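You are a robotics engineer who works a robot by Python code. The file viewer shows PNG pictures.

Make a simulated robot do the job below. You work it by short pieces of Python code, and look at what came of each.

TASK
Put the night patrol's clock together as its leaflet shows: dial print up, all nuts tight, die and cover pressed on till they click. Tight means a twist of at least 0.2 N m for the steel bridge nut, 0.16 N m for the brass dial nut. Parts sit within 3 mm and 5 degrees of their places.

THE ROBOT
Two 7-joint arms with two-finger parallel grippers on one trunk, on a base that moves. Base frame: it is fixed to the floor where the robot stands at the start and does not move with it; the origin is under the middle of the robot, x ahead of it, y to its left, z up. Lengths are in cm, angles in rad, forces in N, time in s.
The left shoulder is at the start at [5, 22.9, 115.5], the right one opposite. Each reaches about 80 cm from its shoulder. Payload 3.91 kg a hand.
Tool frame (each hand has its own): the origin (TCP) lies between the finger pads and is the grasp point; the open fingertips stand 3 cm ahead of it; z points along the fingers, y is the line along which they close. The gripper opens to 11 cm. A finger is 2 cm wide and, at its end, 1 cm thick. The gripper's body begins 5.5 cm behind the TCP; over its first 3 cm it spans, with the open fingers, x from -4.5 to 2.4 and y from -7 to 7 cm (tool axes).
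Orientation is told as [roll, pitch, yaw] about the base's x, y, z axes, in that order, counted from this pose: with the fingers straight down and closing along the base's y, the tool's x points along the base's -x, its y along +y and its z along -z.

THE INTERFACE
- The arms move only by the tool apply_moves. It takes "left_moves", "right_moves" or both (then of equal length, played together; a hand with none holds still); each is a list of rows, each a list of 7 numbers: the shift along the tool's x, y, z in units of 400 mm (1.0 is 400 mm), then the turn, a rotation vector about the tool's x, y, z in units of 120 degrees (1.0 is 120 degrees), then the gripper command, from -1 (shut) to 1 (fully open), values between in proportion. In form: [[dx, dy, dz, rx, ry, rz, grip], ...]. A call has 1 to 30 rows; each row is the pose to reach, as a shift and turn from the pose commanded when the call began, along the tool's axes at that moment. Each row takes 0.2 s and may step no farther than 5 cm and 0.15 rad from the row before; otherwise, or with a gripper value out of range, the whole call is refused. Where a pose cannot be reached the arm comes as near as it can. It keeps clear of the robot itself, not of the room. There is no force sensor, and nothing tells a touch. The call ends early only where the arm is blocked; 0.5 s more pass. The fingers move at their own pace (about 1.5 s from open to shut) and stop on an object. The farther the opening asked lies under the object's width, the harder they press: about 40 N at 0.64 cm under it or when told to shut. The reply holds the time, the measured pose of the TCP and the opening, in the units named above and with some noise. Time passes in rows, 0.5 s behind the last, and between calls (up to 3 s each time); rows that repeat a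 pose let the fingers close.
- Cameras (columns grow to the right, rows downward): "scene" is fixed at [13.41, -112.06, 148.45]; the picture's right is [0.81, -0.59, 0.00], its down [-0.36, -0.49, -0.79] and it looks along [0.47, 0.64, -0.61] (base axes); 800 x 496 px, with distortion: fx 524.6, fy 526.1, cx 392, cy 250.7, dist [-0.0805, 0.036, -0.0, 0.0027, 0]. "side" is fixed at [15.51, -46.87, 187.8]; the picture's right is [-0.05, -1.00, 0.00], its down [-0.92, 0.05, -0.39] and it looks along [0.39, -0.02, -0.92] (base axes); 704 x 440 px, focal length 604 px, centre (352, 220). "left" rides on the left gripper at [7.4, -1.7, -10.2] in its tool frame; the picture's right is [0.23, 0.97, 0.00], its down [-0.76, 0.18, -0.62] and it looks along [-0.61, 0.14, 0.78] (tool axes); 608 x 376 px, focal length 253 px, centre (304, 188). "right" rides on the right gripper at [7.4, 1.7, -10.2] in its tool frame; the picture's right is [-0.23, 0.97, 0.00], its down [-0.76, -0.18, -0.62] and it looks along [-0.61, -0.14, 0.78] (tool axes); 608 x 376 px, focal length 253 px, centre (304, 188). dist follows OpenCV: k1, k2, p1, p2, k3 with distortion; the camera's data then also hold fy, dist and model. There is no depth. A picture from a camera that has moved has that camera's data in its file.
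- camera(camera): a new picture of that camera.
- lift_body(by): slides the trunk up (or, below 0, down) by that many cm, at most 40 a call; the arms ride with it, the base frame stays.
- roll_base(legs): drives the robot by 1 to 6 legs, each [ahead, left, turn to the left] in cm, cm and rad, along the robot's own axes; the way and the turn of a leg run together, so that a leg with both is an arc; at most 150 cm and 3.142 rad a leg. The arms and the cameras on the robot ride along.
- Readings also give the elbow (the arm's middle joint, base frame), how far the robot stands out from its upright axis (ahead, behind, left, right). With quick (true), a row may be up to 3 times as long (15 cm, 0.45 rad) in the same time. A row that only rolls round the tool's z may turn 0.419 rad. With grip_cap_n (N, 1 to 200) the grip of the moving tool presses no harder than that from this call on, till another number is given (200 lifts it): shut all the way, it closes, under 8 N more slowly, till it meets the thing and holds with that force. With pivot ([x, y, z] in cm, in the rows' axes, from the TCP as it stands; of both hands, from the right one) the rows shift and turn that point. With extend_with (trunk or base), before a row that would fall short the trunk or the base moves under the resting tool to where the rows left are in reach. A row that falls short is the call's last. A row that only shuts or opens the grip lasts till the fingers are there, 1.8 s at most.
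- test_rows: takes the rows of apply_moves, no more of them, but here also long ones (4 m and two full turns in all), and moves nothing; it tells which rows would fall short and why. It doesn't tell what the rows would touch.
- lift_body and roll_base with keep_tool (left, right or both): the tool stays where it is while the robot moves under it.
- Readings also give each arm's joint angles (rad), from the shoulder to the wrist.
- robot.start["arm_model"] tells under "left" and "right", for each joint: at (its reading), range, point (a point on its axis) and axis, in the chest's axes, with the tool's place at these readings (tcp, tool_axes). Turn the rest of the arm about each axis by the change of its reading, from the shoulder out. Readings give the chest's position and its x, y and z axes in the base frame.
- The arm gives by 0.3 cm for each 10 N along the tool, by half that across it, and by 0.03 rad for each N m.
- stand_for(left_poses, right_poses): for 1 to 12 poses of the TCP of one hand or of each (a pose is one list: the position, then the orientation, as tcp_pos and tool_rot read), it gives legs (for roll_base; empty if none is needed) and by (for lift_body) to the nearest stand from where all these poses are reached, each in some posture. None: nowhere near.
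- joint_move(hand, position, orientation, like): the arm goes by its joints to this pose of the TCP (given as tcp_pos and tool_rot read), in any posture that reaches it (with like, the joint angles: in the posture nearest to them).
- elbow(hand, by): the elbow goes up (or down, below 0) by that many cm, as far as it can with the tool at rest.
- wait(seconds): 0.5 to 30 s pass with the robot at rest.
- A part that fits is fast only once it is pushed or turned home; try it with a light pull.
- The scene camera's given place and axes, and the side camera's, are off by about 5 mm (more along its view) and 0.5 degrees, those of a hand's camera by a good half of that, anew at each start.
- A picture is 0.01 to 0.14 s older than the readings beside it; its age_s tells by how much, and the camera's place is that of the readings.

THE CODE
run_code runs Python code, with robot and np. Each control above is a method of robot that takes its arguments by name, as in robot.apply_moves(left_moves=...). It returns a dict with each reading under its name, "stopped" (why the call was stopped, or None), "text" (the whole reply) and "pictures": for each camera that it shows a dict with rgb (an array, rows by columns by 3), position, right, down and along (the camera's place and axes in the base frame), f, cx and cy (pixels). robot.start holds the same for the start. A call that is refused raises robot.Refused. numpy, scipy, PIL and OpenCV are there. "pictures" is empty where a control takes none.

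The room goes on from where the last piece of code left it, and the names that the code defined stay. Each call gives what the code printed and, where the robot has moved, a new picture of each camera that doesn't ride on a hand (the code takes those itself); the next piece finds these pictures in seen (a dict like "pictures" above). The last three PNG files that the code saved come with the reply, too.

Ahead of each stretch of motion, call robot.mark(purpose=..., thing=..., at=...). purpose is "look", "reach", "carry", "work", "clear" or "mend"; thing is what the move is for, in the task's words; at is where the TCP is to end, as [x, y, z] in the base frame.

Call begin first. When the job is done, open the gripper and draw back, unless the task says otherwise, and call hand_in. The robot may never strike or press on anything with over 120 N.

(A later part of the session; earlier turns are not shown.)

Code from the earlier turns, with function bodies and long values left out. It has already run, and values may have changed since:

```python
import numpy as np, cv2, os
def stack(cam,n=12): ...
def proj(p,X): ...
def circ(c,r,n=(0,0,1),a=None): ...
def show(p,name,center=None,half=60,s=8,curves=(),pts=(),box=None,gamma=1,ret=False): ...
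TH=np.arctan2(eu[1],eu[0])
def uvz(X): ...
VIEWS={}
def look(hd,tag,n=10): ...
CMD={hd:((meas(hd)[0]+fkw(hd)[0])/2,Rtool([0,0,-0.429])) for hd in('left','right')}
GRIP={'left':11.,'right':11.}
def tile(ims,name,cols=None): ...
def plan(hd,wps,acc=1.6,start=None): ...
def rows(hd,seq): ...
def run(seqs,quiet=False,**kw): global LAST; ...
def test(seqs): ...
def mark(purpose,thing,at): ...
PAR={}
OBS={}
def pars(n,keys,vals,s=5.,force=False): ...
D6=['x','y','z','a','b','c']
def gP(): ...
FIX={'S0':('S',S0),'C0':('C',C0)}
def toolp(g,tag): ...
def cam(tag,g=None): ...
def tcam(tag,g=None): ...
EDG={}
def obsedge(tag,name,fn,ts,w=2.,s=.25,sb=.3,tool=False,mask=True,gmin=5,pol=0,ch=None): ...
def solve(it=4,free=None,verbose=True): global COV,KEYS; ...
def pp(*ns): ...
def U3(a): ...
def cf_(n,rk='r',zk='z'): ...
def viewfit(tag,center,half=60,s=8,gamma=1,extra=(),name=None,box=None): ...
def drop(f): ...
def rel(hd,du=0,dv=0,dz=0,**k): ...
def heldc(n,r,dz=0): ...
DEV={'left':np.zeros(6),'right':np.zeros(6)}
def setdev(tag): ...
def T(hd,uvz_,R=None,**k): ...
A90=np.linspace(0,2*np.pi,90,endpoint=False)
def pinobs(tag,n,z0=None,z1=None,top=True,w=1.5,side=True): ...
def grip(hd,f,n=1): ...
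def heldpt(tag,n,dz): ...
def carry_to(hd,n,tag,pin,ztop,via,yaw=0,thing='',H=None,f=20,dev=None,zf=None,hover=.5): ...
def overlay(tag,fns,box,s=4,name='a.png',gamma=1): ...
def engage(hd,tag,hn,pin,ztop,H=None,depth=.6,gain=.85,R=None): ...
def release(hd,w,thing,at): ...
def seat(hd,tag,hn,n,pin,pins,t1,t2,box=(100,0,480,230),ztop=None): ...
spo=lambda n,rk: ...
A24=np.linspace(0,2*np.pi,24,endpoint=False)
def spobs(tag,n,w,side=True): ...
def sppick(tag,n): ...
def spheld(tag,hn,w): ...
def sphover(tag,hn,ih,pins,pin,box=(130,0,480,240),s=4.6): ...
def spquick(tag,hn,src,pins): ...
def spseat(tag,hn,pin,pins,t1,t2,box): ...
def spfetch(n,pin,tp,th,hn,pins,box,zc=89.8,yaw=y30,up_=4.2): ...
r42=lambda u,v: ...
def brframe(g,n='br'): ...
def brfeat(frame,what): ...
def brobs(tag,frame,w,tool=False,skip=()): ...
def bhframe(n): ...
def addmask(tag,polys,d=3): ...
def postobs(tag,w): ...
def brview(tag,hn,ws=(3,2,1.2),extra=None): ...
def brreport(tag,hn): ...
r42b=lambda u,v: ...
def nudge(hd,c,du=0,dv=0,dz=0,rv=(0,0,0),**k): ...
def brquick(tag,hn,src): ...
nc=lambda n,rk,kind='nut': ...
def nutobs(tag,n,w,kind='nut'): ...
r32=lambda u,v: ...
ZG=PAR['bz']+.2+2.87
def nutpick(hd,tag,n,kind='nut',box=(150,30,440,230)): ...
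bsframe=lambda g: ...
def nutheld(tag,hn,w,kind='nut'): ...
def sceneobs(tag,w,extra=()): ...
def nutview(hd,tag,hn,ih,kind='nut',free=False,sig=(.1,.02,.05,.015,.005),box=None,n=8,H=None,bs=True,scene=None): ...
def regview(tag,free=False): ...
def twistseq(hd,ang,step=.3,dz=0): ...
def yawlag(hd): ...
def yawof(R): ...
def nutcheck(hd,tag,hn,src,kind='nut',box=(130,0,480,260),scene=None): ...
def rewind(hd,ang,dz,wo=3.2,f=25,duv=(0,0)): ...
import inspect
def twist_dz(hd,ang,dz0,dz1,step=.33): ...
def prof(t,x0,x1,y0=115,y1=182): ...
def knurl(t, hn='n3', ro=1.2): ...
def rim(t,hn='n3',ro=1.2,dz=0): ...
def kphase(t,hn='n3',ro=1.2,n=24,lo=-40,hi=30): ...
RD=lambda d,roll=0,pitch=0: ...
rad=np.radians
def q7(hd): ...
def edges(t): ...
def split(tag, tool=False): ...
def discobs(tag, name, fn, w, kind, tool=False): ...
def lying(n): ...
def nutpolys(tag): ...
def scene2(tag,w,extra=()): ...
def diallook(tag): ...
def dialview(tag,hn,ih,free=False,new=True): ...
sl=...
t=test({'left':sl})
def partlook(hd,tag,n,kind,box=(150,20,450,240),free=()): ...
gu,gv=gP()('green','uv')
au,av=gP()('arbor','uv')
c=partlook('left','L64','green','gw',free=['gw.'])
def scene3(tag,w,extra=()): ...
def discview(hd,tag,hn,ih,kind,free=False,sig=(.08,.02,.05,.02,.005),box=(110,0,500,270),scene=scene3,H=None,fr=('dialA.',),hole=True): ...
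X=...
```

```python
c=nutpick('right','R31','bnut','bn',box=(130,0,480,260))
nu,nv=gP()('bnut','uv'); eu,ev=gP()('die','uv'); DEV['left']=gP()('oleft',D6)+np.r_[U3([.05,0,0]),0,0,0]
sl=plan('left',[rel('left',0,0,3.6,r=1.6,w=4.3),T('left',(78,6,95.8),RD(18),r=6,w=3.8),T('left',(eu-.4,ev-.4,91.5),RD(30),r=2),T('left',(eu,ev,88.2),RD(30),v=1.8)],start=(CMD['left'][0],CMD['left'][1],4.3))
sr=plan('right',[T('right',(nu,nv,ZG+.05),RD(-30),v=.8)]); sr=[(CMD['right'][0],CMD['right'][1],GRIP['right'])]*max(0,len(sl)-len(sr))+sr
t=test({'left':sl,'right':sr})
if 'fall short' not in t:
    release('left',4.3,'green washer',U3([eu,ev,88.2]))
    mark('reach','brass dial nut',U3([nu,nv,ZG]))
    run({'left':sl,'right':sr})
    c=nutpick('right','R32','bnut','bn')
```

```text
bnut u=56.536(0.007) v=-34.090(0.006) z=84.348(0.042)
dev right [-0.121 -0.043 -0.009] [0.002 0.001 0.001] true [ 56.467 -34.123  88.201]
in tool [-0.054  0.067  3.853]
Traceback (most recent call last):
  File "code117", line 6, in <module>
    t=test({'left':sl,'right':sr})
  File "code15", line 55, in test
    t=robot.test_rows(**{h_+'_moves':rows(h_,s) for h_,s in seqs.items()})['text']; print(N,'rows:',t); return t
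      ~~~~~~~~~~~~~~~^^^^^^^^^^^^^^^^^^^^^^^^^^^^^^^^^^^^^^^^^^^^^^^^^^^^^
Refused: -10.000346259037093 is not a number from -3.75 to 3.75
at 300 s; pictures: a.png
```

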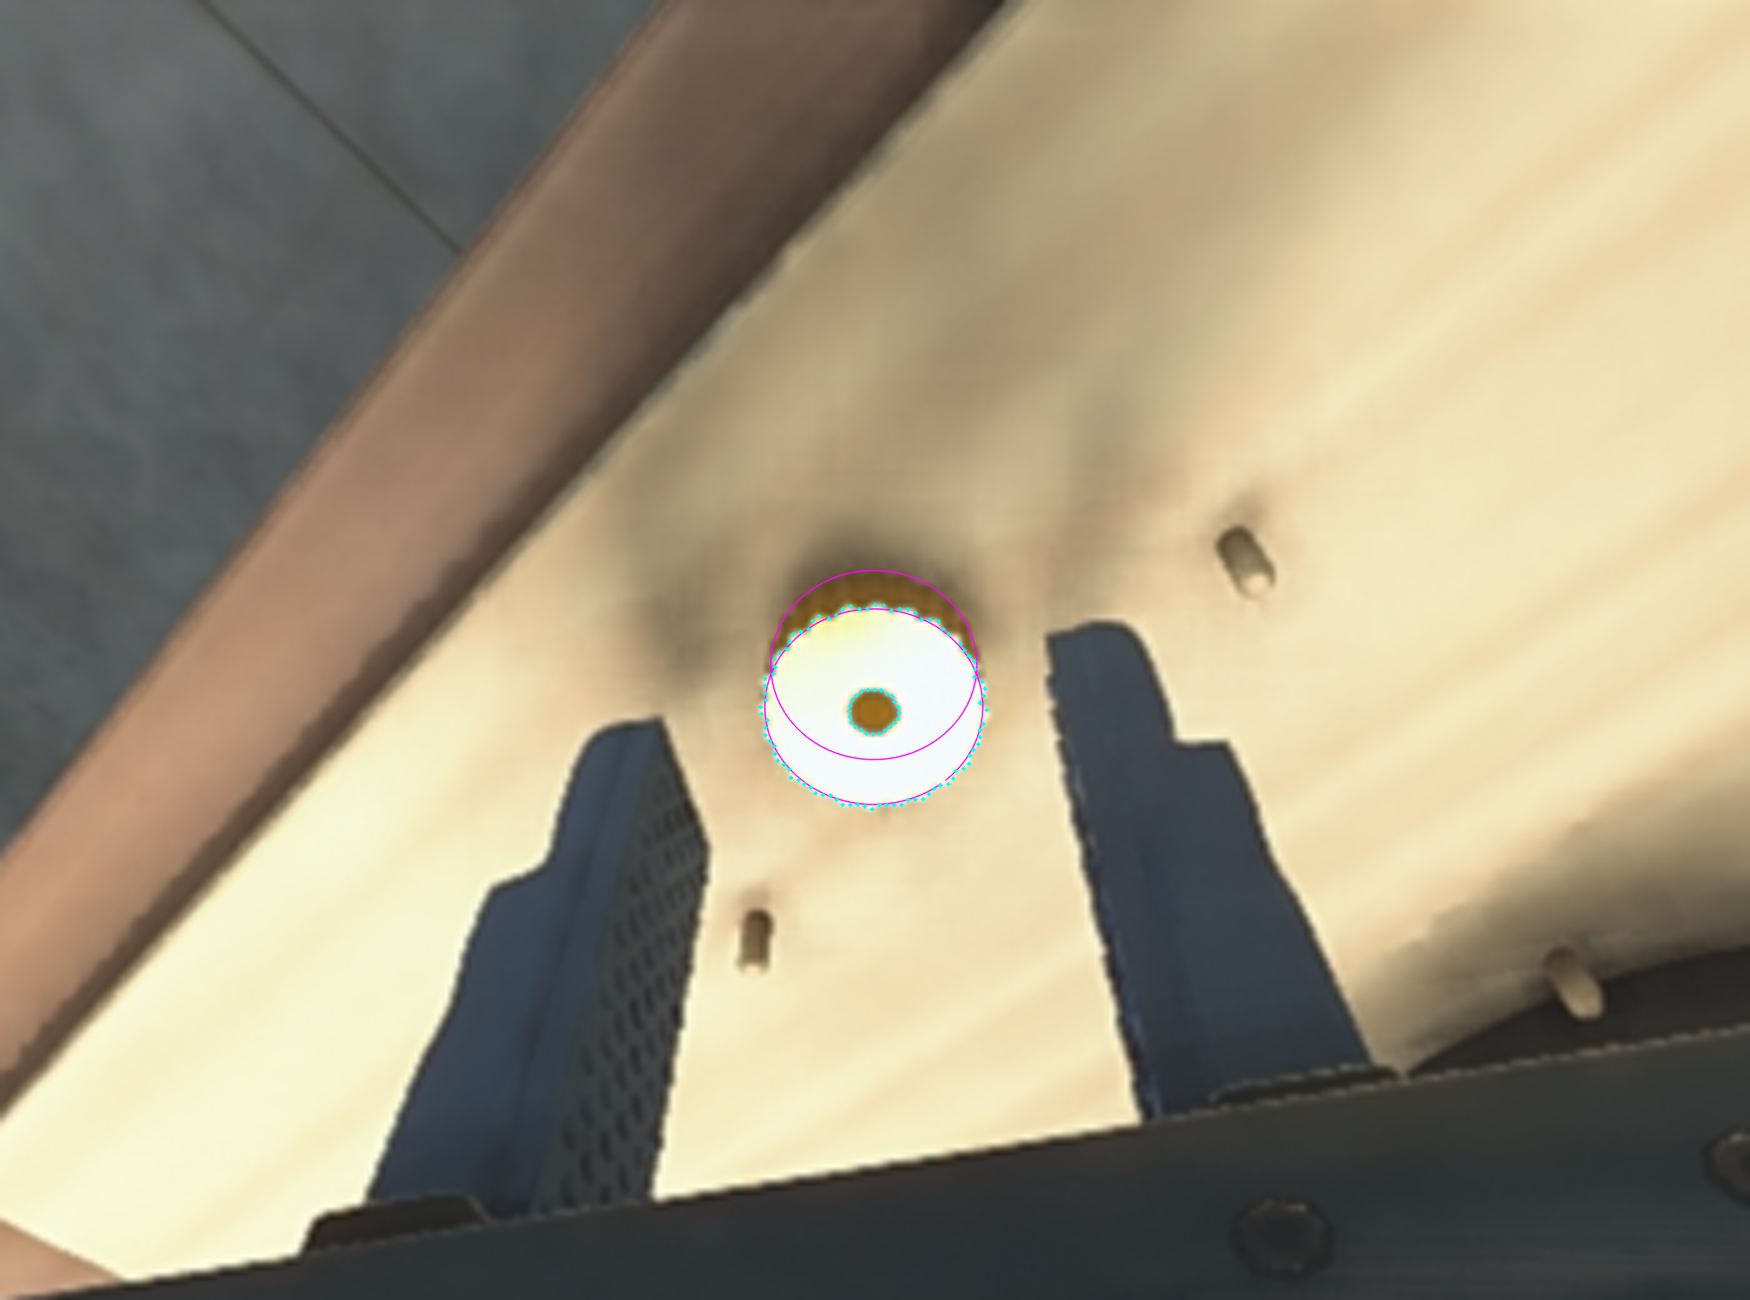

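```python
print(ZG,eu,ev,nu,nv,DEV)
print([uvz(x[0]).round(1) for x in sl]); print([uvz(x[0]).round(1) for x in sr]); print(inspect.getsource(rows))
```

```text
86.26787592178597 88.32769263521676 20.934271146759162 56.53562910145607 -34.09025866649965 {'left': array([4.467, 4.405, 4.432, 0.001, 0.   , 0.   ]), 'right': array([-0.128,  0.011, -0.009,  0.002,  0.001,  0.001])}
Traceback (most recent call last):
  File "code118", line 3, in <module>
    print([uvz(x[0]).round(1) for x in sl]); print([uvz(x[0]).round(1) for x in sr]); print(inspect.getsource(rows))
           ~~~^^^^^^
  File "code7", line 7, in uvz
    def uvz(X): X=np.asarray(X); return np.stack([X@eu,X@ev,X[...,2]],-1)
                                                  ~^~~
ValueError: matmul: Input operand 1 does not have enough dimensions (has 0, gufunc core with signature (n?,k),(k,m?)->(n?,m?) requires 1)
at 300 s; pictures: none, as the robot has not moved
```

```python
eu=np.array([np.cos(TH),np.sin(TH),0]); ev=np.array([-np.sin(TH),np.cos(TH),0])
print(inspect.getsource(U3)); print(uvz(CMD['left'][0]),uvz(CMD['right'][0]))
import types,dis
used=set()
def names(co):
    for i in dis.get_instructions(co):
        if i.opname=='LOAD_GLOBAL': used.add(i.argval)
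    for k in co.co_consts:
        if isinstance(k,types.CodeType): names(k)
for k,f in list(globals().items()):
    if isinstance(f,types.FunctionType) and f.__globals__ is globals(): names(f.__code__)
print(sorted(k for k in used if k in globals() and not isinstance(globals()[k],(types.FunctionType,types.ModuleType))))
```

```text
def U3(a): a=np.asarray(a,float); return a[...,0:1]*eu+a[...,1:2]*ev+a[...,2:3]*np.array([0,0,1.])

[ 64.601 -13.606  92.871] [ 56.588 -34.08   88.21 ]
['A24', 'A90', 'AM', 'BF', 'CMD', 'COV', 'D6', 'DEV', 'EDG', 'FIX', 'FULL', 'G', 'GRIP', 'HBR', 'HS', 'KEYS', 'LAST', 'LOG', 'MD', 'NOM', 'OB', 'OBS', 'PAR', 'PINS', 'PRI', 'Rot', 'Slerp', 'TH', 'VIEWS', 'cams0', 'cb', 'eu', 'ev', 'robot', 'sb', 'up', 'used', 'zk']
at 300 s; pictures: none, as the robot has not moved
```

```python
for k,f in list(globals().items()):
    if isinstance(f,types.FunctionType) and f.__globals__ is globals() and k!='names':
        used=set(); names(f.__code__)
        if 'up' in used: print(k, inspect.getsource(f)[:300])
nu,nv=gP()('bnut','uv'); dU,dV=gP()('die','uv'); DEV['left']=gP()('oleft',D6)+np.r_[U3([.05,0,0]),0,0,0]
sl=plan('left',[rel('left',0,0,3.6,r=1.6,w=4.3),T('left',(78,6,95.8),RD(18),r=6,w=3.8),T('left',(dU-.4,dV-.4,91.5),RD(30),r=2),T('left',(dU,dV,88.2),RD(30),v=1.8)],start=(CMD['left'][0],CMD['left'][1],4.3))
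sr=plan('right',[T('right',(nu,nv,ZG+.05),RD(-30),v=.8)]); sr=[(CMD['right'][0],CMD['right'][1],GRIP['right'])]*max(0,len(sl)-len(sr))+sr
print(uvz(sl[-1][0]),uvz(sr[-1][0]))
t=test({'left':sl,'right':sr})
if 'fall short' not in t:
    release('left',4.3,'green washer',U3([dU,dV,88.2]))
    mark('reach','brass dial nut',U3([nu,nv,ZG]))
    run({'left':sl,'right':sr})
    c=nutpick('right','R32','bnut','bn')
```

```text
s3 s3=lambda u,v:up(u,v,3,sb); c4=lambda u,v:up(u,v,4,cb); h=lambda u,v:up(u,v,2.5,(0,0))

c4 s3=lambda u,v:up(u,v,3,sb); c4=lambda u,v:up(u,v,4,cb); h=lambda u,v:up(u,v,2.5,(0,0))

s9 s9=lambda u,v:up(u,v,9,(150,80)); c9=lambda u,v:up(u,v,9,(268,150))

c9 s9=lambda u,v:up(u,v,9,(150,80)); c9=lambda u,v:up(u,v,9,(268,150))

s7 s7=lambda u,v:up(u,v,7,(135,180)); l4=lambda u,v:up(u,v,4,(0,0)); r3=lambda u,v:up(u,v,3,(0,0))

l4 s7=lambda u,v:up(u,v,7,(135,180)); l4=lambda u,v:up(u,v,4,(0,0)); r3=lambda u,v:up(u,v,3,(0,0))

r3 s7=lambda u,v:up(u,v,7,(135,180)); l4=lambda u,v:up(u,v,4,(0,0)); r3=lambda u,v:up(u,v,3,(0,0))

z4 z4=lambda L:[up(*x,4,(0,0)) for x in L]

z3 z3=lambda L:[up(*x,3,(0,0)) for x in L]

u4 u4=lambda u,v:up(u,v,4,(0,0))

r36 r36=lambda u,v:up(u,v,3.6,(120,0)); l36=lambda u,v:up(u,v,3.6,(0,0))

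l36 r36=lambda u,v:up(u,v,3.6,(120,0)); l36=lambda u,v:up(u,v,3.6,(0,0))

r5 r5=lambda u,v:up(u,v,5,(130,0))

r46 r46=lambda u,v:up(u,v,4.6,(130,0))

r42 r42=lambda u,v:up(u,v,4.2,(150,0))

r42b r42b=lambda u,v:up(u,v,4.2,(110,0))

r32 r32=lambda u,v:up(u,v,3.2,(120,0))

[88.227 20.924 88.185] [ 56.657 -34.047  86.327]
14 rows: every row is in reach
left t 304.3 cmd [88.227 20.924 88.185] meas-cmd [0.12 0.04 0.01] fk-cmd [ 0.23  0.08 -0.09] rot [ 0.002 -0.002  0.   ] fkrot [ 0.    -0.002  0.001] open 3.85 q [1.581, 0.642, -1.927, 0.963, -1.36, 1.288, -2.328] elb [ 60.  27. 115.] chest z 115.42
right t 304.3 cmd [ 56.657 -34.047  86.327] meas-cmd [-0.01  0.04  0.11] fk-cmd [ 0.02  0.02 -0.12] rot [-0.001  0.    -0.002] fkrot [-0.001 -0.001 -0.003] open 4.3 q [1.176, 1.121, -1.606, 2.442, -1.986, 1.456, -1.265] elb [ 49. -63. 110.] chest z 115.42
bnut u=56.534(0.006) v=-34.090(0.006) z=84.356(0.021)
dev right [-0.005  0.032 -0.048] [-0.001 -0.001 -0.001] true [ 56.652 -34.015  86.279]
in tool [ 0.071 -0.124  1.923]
at 304 s; pictures: scene, side, a.png
```

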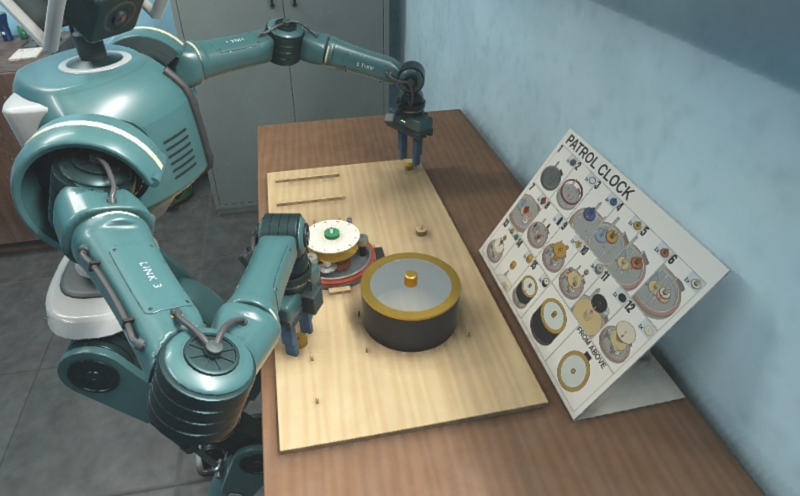

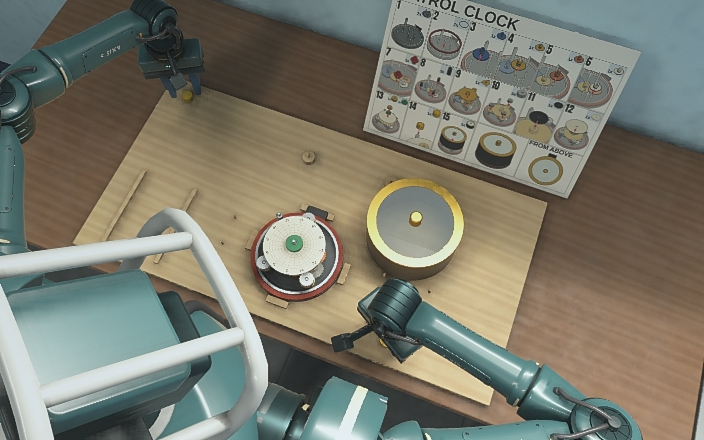

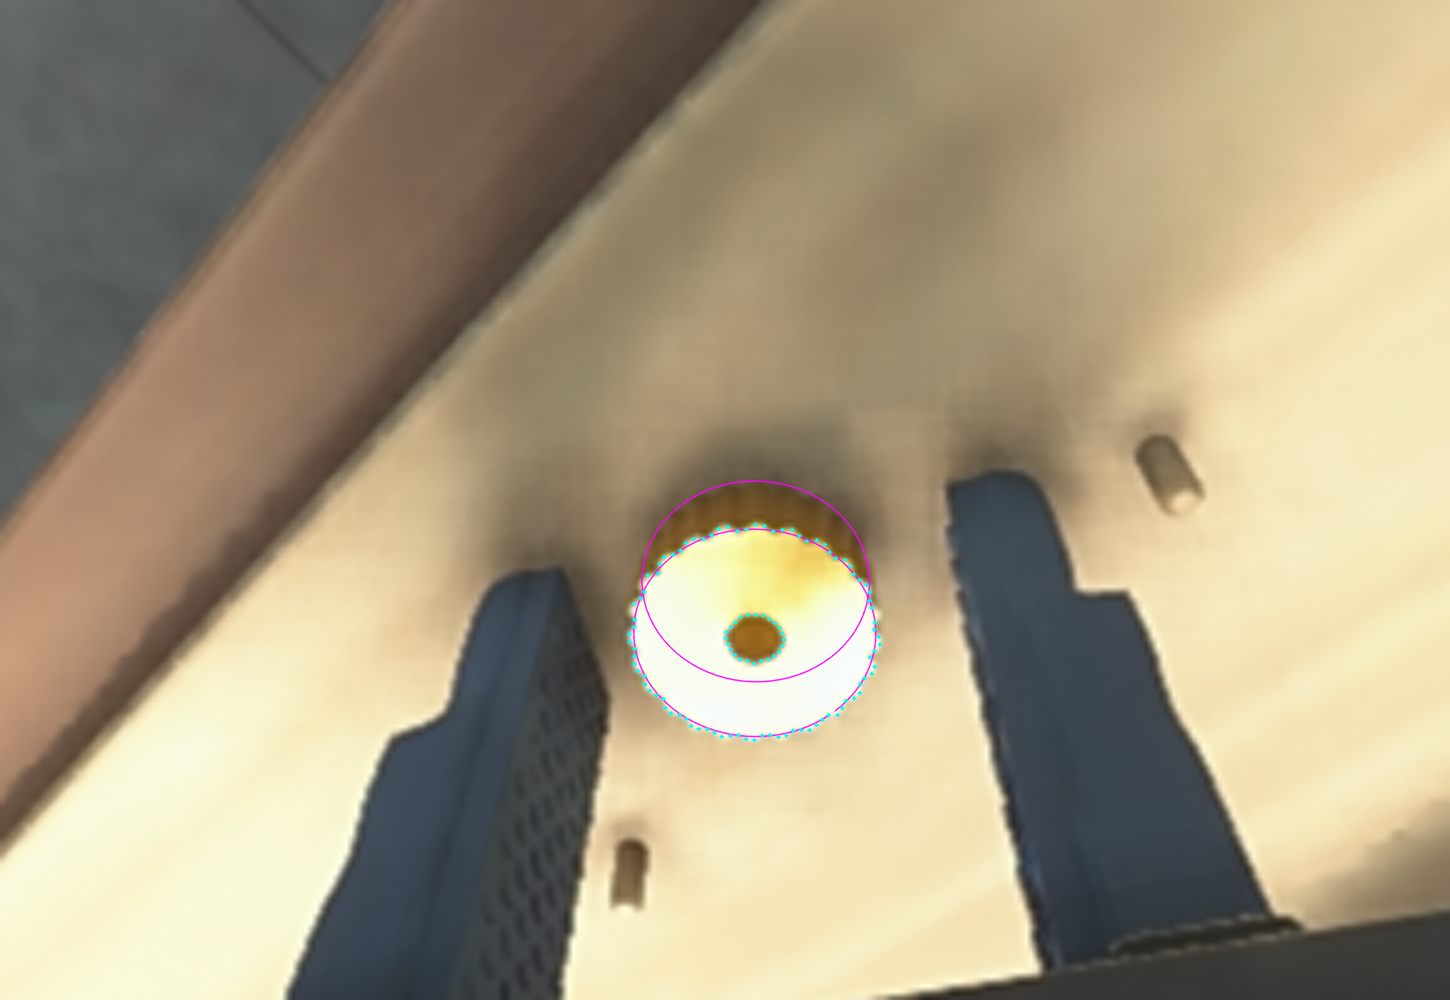

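```python
HBN=PAR['bnut.z']-PAR['bz']; print(HBN); PAR['bn.h']=HBN
ih=carry_to('right','bnut','R32','arbor',91.54,[(56.7,-33.8,89.5,rad(-28),dict(r=3)),(63.8,-16.2,94,rad(2),dict(r=2.2))],yaw=rad(5),thing='brass dial nut',H=HBN,f=25,zf=90.55)
def scene4(tag,w,extra=()):
    scene3(tag,w,list(extra)+[proj(cam(tag),np.r_[circ(U3([*gP()('arbor','uv'),89.75]),1.55),circ(U3([*gP()('arbor','uv'),90.55]),1.55)])])
X=nutview('right','R33','nb',ih,'bn',box=(110,0,500,270),bs=False,scene=scene4); print(gP()('arbor','uv'))
```

```text
1.1576753604114032
inhand [0.071 0.    1.923 0.004 0.   ]
right t 305.5 cmd [ 56.657 -34.047  86.327] meas-cmd [-0.01  0.04  0.12] fk-cmd [-0.02  0.04 -0.11] rot [-0.001  0.    -0.002] fkrot [-0.001 -0.001 -0.002] open 2.66 q [1.176, 1.121, -1.606, 2.443, -1.986, 1.456, -1.265] elb [ 49. -63. 110.] chest z 115.42
right t 308.1 cmd [ 64.886 -13.675  95.131] meas-cmd [-0.05  0.02  0.04] fk-cmd [-0.01 -0.12  0.01] rot [ 0.001 -0.     0.001] fkrot [-0.001  0.002  0.001] open 2.66 q [1.449, 0.328, -1.487, 1.939, -1.66, 1.656, -1.625] elb [ 64. -43. 112.] chest z 115.33
nb x=0.083(0.027) y=0.008(0.009) z=1.936(0.045) a=0.005(0.013) b=-0.000(0.005)
dev right [-0.052 -0.102  0.039] [0.    0.001 0.001] true [ 64.834 -13.778  95.17 ]
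bottom [ 64.739 -13.781  92.077]
[ 64.766 -13.693]
at 308 s; pictures: scene, side, a.png
```

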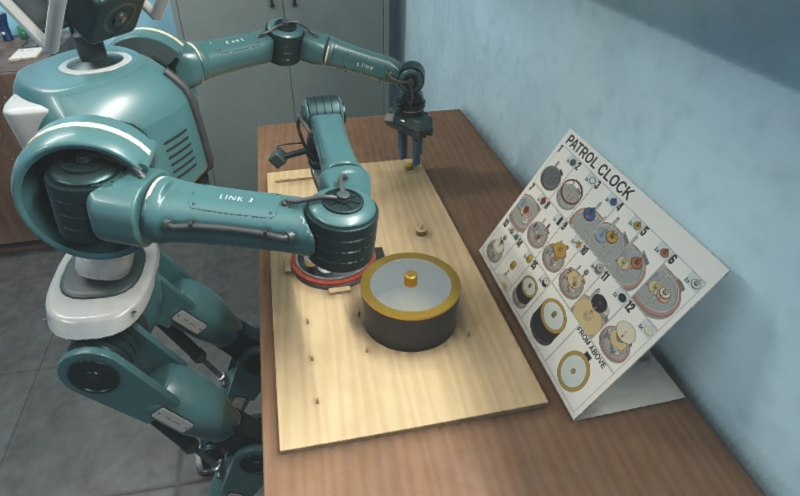

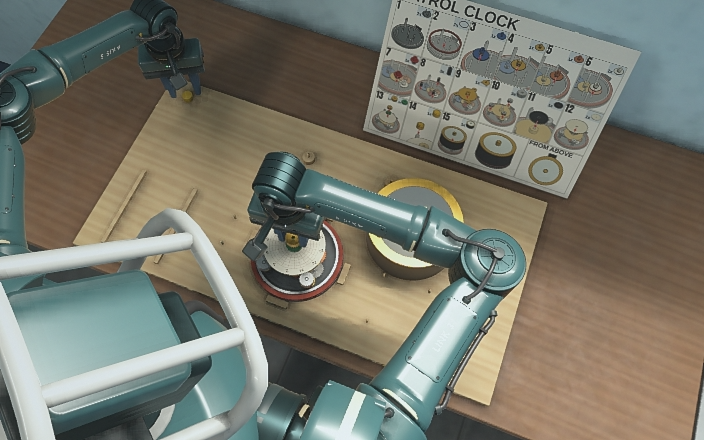

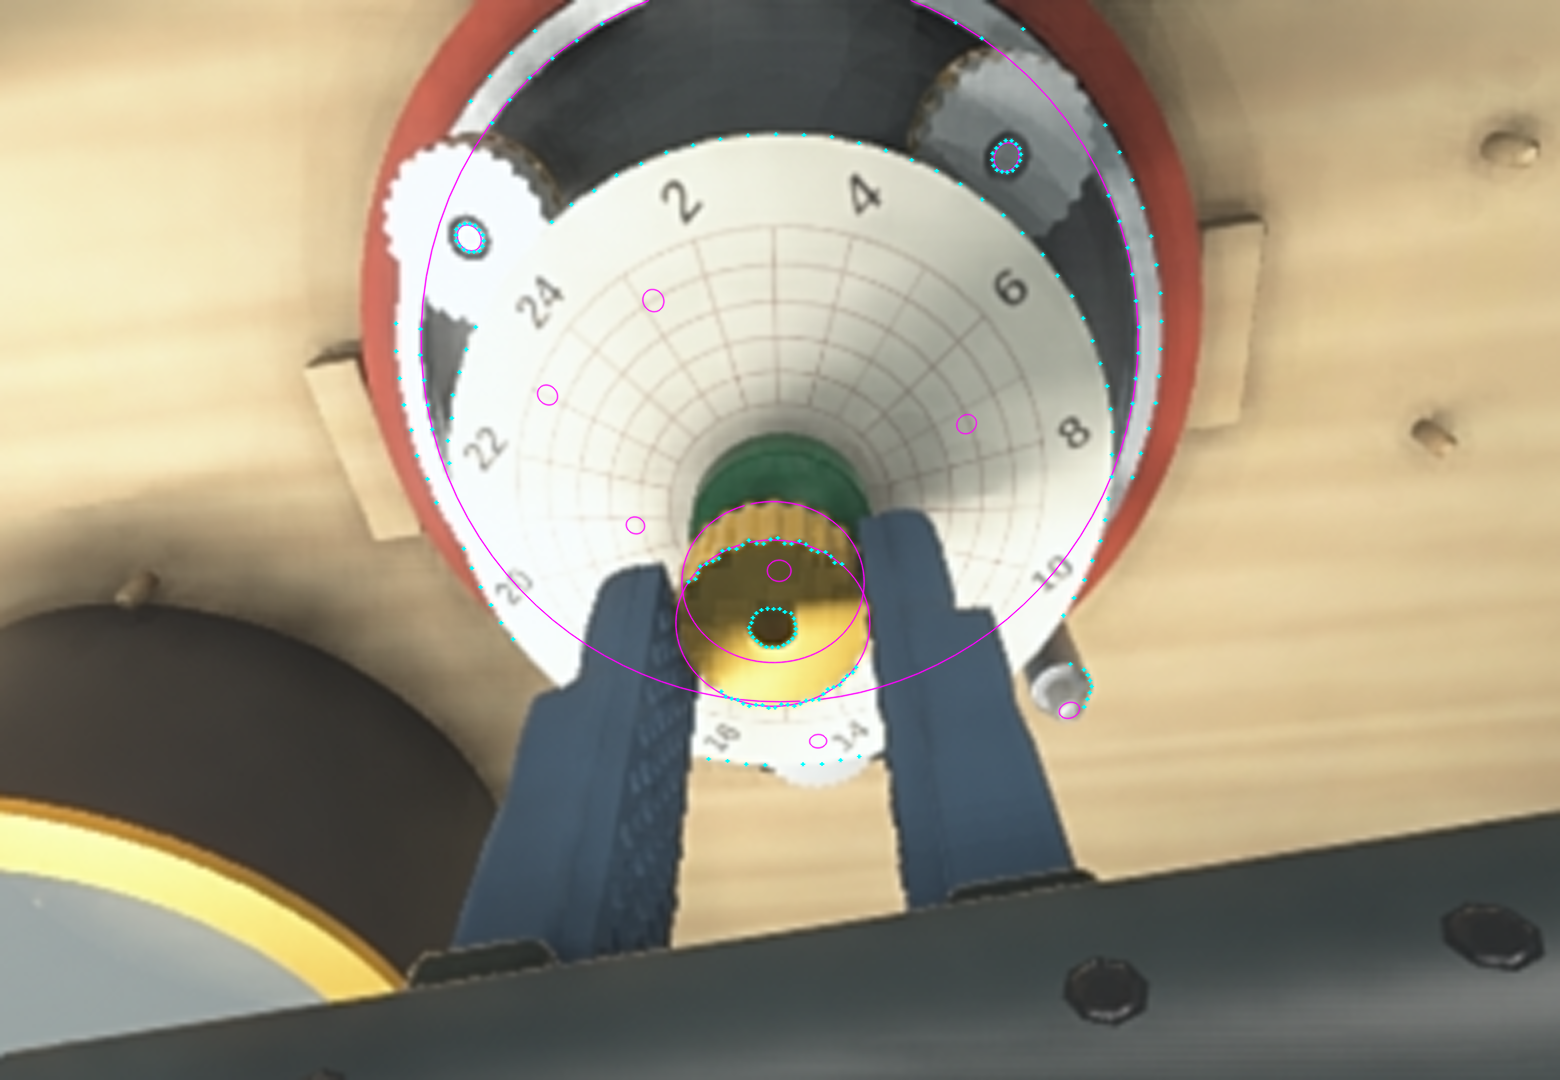

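```python
engage('right','R33','nb','arbor',91.54,H=HBN,depth=.8,gain=.8)
X=nutcheck('right','R34','nb2','nb','bn',box=(110,0,500,270),scene=scene4); edges('R34')
```

```text
corr [0.021 0.07 ]
right t 309.1 cmd [ 64.907 -13.605  93.794] meas-cmd [0.03 0.07 0.19] fk-cmd [-0.07  0.08  0.14] rot [-0.001  0.006  0.001] fkrot [0.    0.006 0.003] open 2.66 q [1.429, 0.325, -1.504, 1.932, -1.682, 1.641, -1.63] elb [ 64. -44. 111.] chest z 115.25
nb2 x=0.096(0.022) y=0.010(0.009) z=1.943(0.035) a=-0.009(0.027) b=0.001(0.010)
dev right [-0.068 -0.078  0.261] [0.    0.006 0.002] true [ 64.84  -13.683  94.055]
bottom [ 64.734 -13.691  90.955]
yaw 4.9 lag [0.001 0.003] TCP z 93.959
R34 120.30(-27) 121.60(19) 124.50(70) 133.65(-63) 151.05(141) 154.80(-165) 159.25(-24) 161.30(191) 162.90(-24) 176.35(27)
at 309 s; pictures: scene, side, a.png
```

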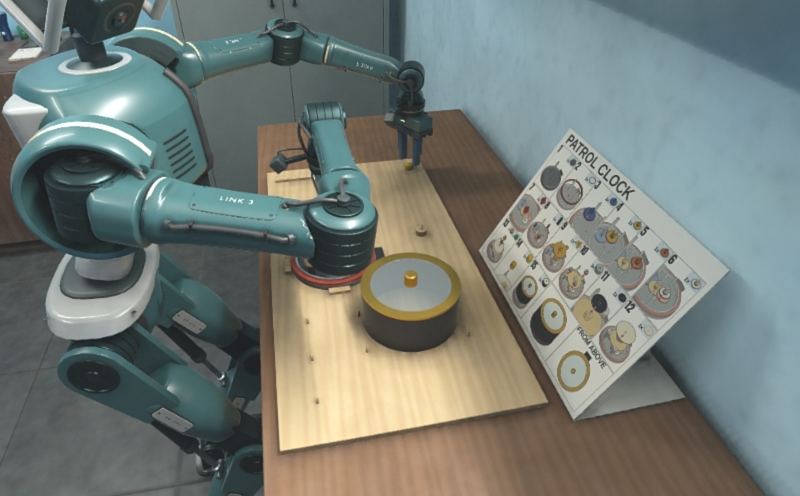

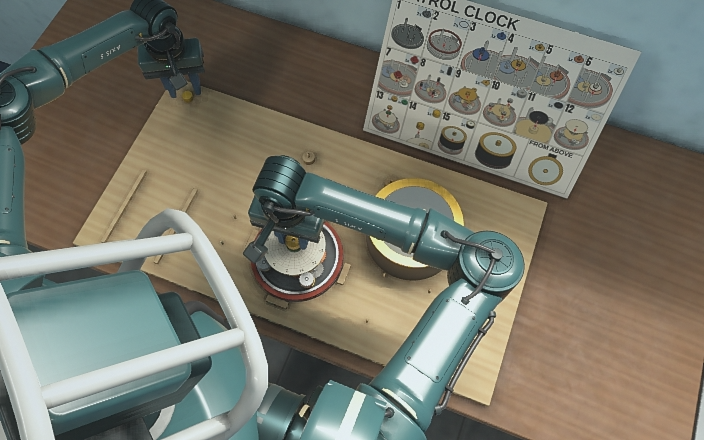

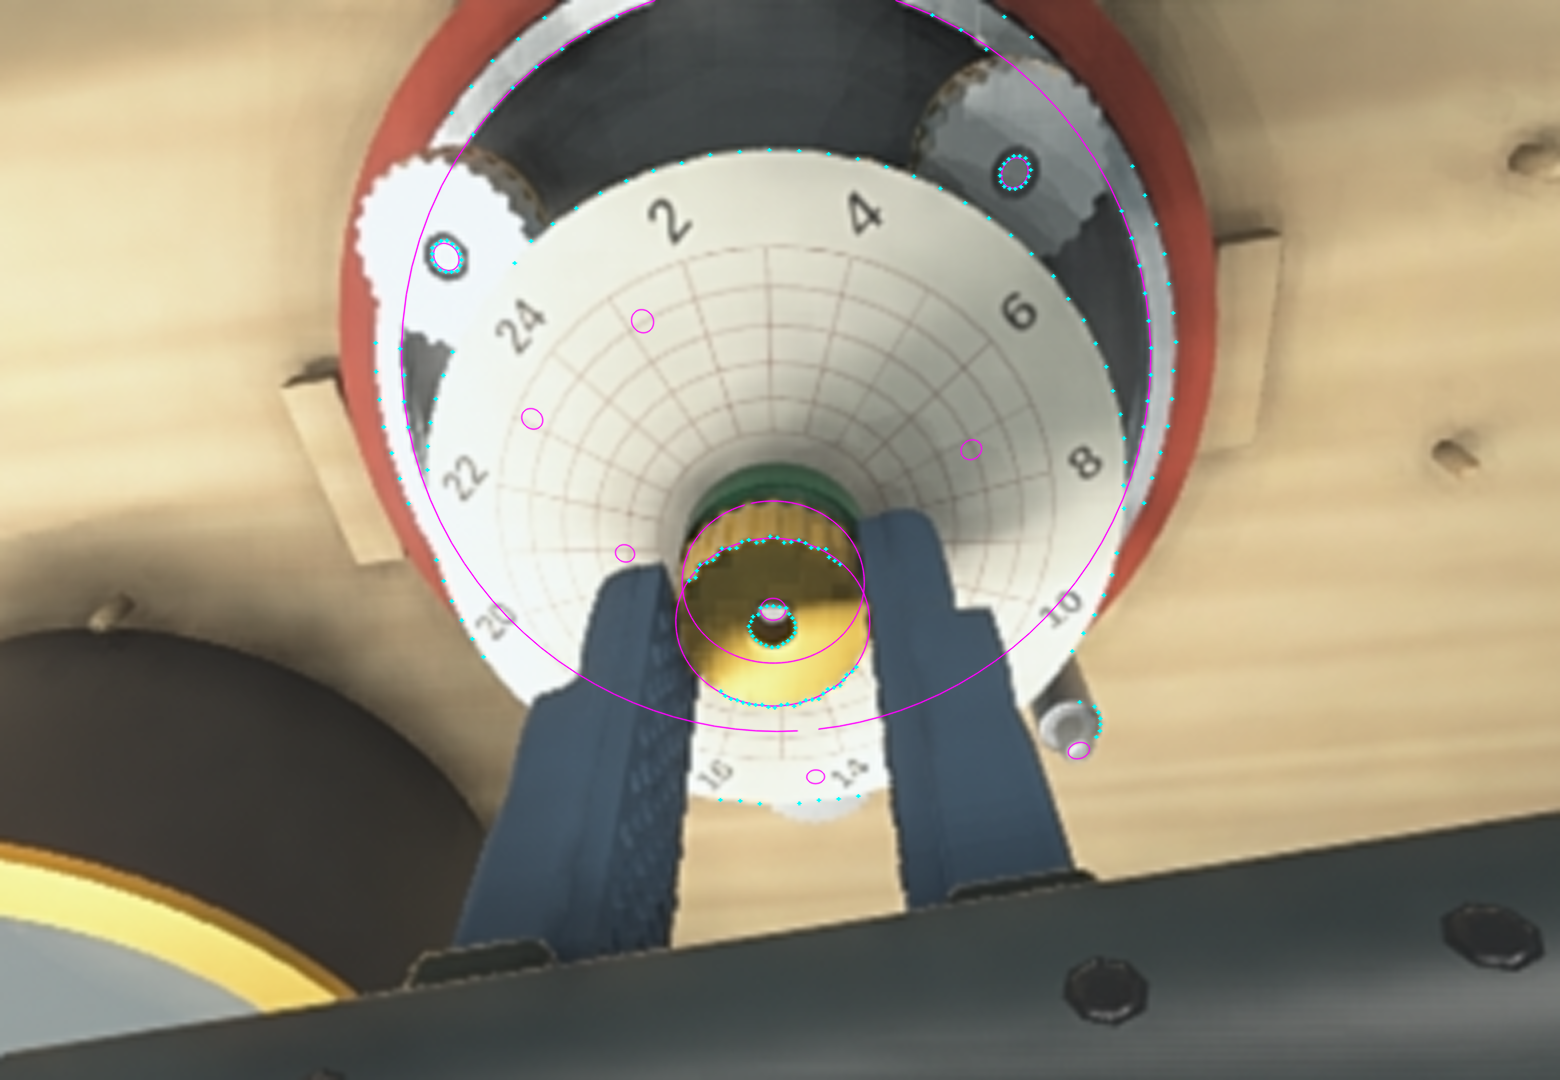

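```python
cN=np.array([.085,.005,0]); p0_,R0_=CMD['right']
s=[(p+R0_@cN-R@cN,R,w) for p,R,w in twist_dz('right',rad(256),0,.03)]
t=test({'right':s})
if 'fall short' not in t:
    mark('work','brass dial nut',U3([64.77,-13.69,93.8]))
    run({'right':s}); print(yawlag('right')); look('right','R35a',6); edges('R35a')
    d_=uvz(p0_+R0_@cN-CMD['right'][0]); print(d_)
    rewind('right',rad(316),.3,wo=3.5,duv=d_[:2]); grip('right',25)
    run({'right':twist_dz('right',rad(316),.04,.088)}); print(yawlag('right')); look('right','R35b',6); edges('R35b')
    ims=[show(VIEWS[t],None,box=(266,108,340,192),s=6,ret=True)[0] for t in('R34','R35a','R35b')]; tile(ims,'a.png',3)
```

```text
15 rows: every row is in reach
right t 312.4 cmd [ 64.799 -13.525  93.764] meas-cmd [-0.04 -0.1   0.26] fk-cmd [-0.03 -0.14  0.15] rot [-0.001  0.002  0.003] fkrot [-0.003  0.002  0.003] open 2.61 q [1.312, 0.312, -1.4, 1.937, -1.77, 1.745, 2.826] elb [ 63. -43. 108.] chest z 115.62
[0.003 0.003]
R35a 116.55(-145) 126.65(45) 136.30(-18) 152.55(-46) 156.60(-95) 162.50(113) 177.30(28)
[ 0.023 -0.082  0.03 ]
right t 316.4 cmd [ 64.822 -13.607  94.064] meas-cmd [-0.03 -0.03  0.01] fk-cmd [-0.09 -0.1  -0.02] rot [-0.     0.001  0.001] fkrot [-0.001 -0.     0.003] open 3.52 q [1.503, 0.33, -1.587, 1.943, -1.644, 1.56, -2.663] elb [ 64. -44. 114.] chest z 115.62
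right t 317.1 cmd [ 64.822 -13.607  94.064] meas-cmd [-0.01 -0.03  0.01] fk-cmd [ 0.01 -0.11 -0.03] rot [0.001 0.    0.004] fkrot [-0.002 -0.002  0.003] open 2.67 q [1.503, 0.33, -1.587, 1.941, -1.646, 1.56, -2.665] elb [ 64. -44. 114.] chest z 115.62
right t 321.1 cmd [ 64.822 -13.607  93.936] meas-cmd [ 0.05 -0.08  0.01] fk-cmd [-0.09 -0.02  0.02] rot [-0.002 -0.002 -0.002] fkrot [-0.    -0.003  0.   ] open 2.67 q [1.318, 0.316, -1.4, 1.943, -1.766, 1.74, 2.831] elb [ 63. -43. 108.] chest z 115.48
[-0.002  0.   ]
R35b 116.75(-124) 122.50(-17) 125.90(52) 134.95(-16) 152.40(-28) 157.10(-84) 162.30(109) 163.80(-21) 176.65(26)
at 321 s; pictures: scene, side, a.png
```

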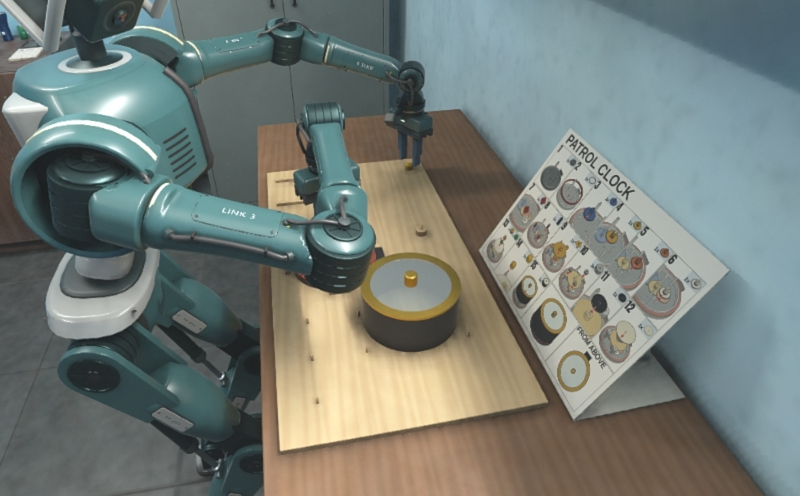

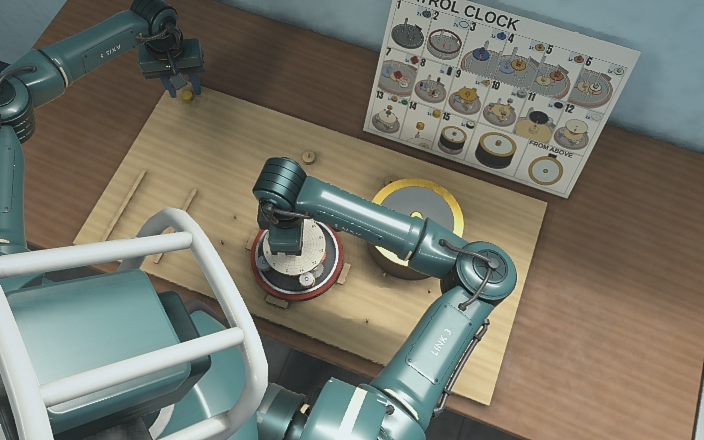

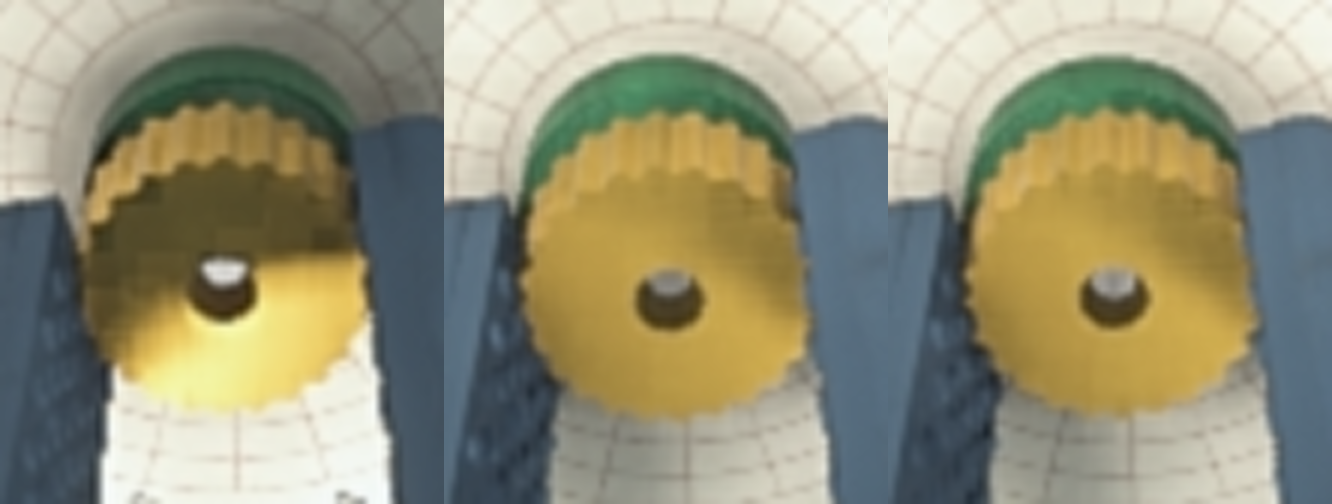

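```python
tg=[]
for i,f in enumerate((25,25,35)):
    rewind('right',rad(316),.06,wo=3.5); grip('right',f)
    run({'right':twist_dz('right',rad(316 if i<2 else 311),.03,.088)}); print(yawlag('right')); tg.append('R36'+'abc'[i]); look('right',tg[-1],6); edges(tg[-1]); kphase(tg[-1],'nb2',ro=1.33)
run({'right':twistseq('right',rad(6),step=.1)}); print(yawlag('right')); tg.append('R36d'); look('right',tg[-1],6); edges(tg[-1]); kphase(tg[-1],'nb2',ro=1.33)
ims=[show(VIEWS[t],None,box=(266,108,340,192),s=6,ret=True)[0] for t in tg]; tile(ims,'a.png',4)
tile([show(VIEWS[t],None,box=(170,20,440,220),s=3,ret=True)[0] for t in tg],'b.png',2)
```

```text
right t 325.1 cmd [ 64.822 -13.607  93.996] meas-cmd [-0.15  0.06 -0.02] fk-cmd [-0.14  0.05 -0.03] rot [ 0.    -0.001 -0.001] fkrot [0.002 0.    0.   ] open 3.55 q [1.503, 0.328, -1.585, 1.941, -1.642, 1.56, -2.66] elb [ 64. -43. 114.] chest z 115.48
right t 326.0 cmd [ 64.822 -13.607  93.996] meas-cmd [-0.11  0.03 -0.02] fk-cmd [-0.05 -0.01 -0.04] rot [ 0.    -0.001 -0.001] fkrot [ 0.001 -0.001 -0.002] open 2.69 q [1.503, 0.33, -1.585, 1.941, -1.644, 1.56, -2.66] elb [ 64. -43. 114.] chest z 115.48
right t 330.0 cmd [ 64.822 -13.607  93.878] meas-cmd [-0.02 -0.02  0.11] fk-cmd [-0.1   0.03  0.02] rot [ 0.006 -0.001 -0.004] fkrot [ 0.006  0.    -0.001] open 2.69 q [1.318, 0.319, -1.401, 1.941, -1.761, 1.733, 2.829] elb [ 63. -43. 108.] chest z 115.47
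[-0.004 -0.001]
R36a 115.95(-125) 121.60(-34) 124.50(55) 133.65(-22) 150.45(41) 156.55(-128) 160.45(125) 175.60(27)
R36a 3.6@4.1 0.3@-3.2
right t 333.9 cmd [ 64.822 -13.607  93.938] meas-cmd [-0.08 -0.05  0.  ] fk-cmd [-0.09 -0.07 -0.07] rot [ 0.    -0.004  0.004] fkrot [ 0.001 -0.002  0.004] open 3.51 q [1.503, 0.332, -1.588, 1.944, -1.646, 1.557, -2.665] elb [ 64. -44. 114.] chest z 115.48
right t 334.8 cmd [ 64.822 -13.607  93.938] meas-cmd [-0.06 -0.05  0.  ] fk-cmd [-0.05 -0.07 -0.07] rot [ 0.001 -0.005 -0.004] fkrot [-0.    -0.004 -0.005] open 2.69 q [1.503, 0.332, -1.588, 1.944, -1.648, 1.557, -2.656] elb [ 64. -44. 113.] chest z 115.48
right t 338.8 cmd [ 64.822 -13.607  93.82 ] meas-cmd [-0.11 -0.16 -0.08] fk-cmd [-0.08 -0.1   0.03] rot [-0.002 -0.004 -0.003] fkrot [ 0.    -0.002 -0.003] open 2.69 q [1.318, 0.318, -1.403, 1.943, -1.766, 1.737, 2.833] elb [ 63. -43. 109.] chest z 115.47
[-0.003 -0.003]
R36b 118.35(-138) 125.65(45) 134.65(-18) 153.25(58) 154.75(-20) 157.10(17) 158.65(-142) 162.35(114) 163.85(-23) 177.50(41)
R36b 1.8@-7.4 1.5@3.6
right t 342.7 cmd [ 64.822 -13.607  93.88 ] meas-cmd [ 0.05 -0.04 -0.05] fk-cmd [-0.01 -0.01  0.06] rot [0.002 0.    0.005] fkrot [0.001 0.    0.005] open 3.5 q [1.503, 0.328, -1.585, 1.937, -1.642, 1.56, -2.669] elb [ 64. -44. 114.] chest z 115.47
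right t 343.5 cmd [ 64.822 -13.607  93.88 ] meas-cmd [-0.01 -0.02 -0.05] fk-cmd [-0.07  0.01  0.07] rot [-0.001  0.    -0.004] fkrot [ 0.001  0.    -0.002] open 2.67 q [1.503, 0.328, -1.585, 1.939, -1.642, 1.56, -2.66] elb [ 64. -44. 114.] chest z 115.47
right t 347.5 cmd [ 64.822 -13.607  93.762] meas-cmd [-0.23 -0.06  0.01] fk-cmd [-0.08 -0.02  0.06] rot [ 0.004 -0.    -0.004] fkrot [ 0.004  0.001 -0.005] open 2.62 q [1.312, 0.316, -1.396, 1.939, -1.766, 1.74, 2.744] elb [ 63. -43. 108.] chest z 115.42
[-0.004 -0.005]
R36c 117.35(-124) 124.15(34) 150.45(-108) 152.15(117) 153.90(-21) 156.15(20) 158.20(-163) 160.40(151) 174.95(24)
R36c 0.5@5.6 0.6@-4.0
right t 348.3 cmd [ 64.822 -13.607  93.762] meas-cmd [-0.23 -0.06 -0.  ] fk-cmd [-0.1  -0.02  0.11] rot [ 0.004 -0.    -0.002] fkrot [0.007 0.001 0.001] open 2.61 q [1.307, 0.316, -1.389, 1.941, -1.768, 1.745, 2.843] elb [ 63. -44. 108.] chest z 115.42
[-0.002  0.001]
R36d 117.50(-141) 123.60(33) 133.60(-19) 149.20(22) 150.45(-89) 152.20(109) 153.80(-20) 156.15(19) 158.15(-141) 160.50(120) 176.45(24) 181.35(-23)
R36d 2.4@4.9 1.6@2.3
at 348 s; pictures: scene, side, a.png, b.png
```

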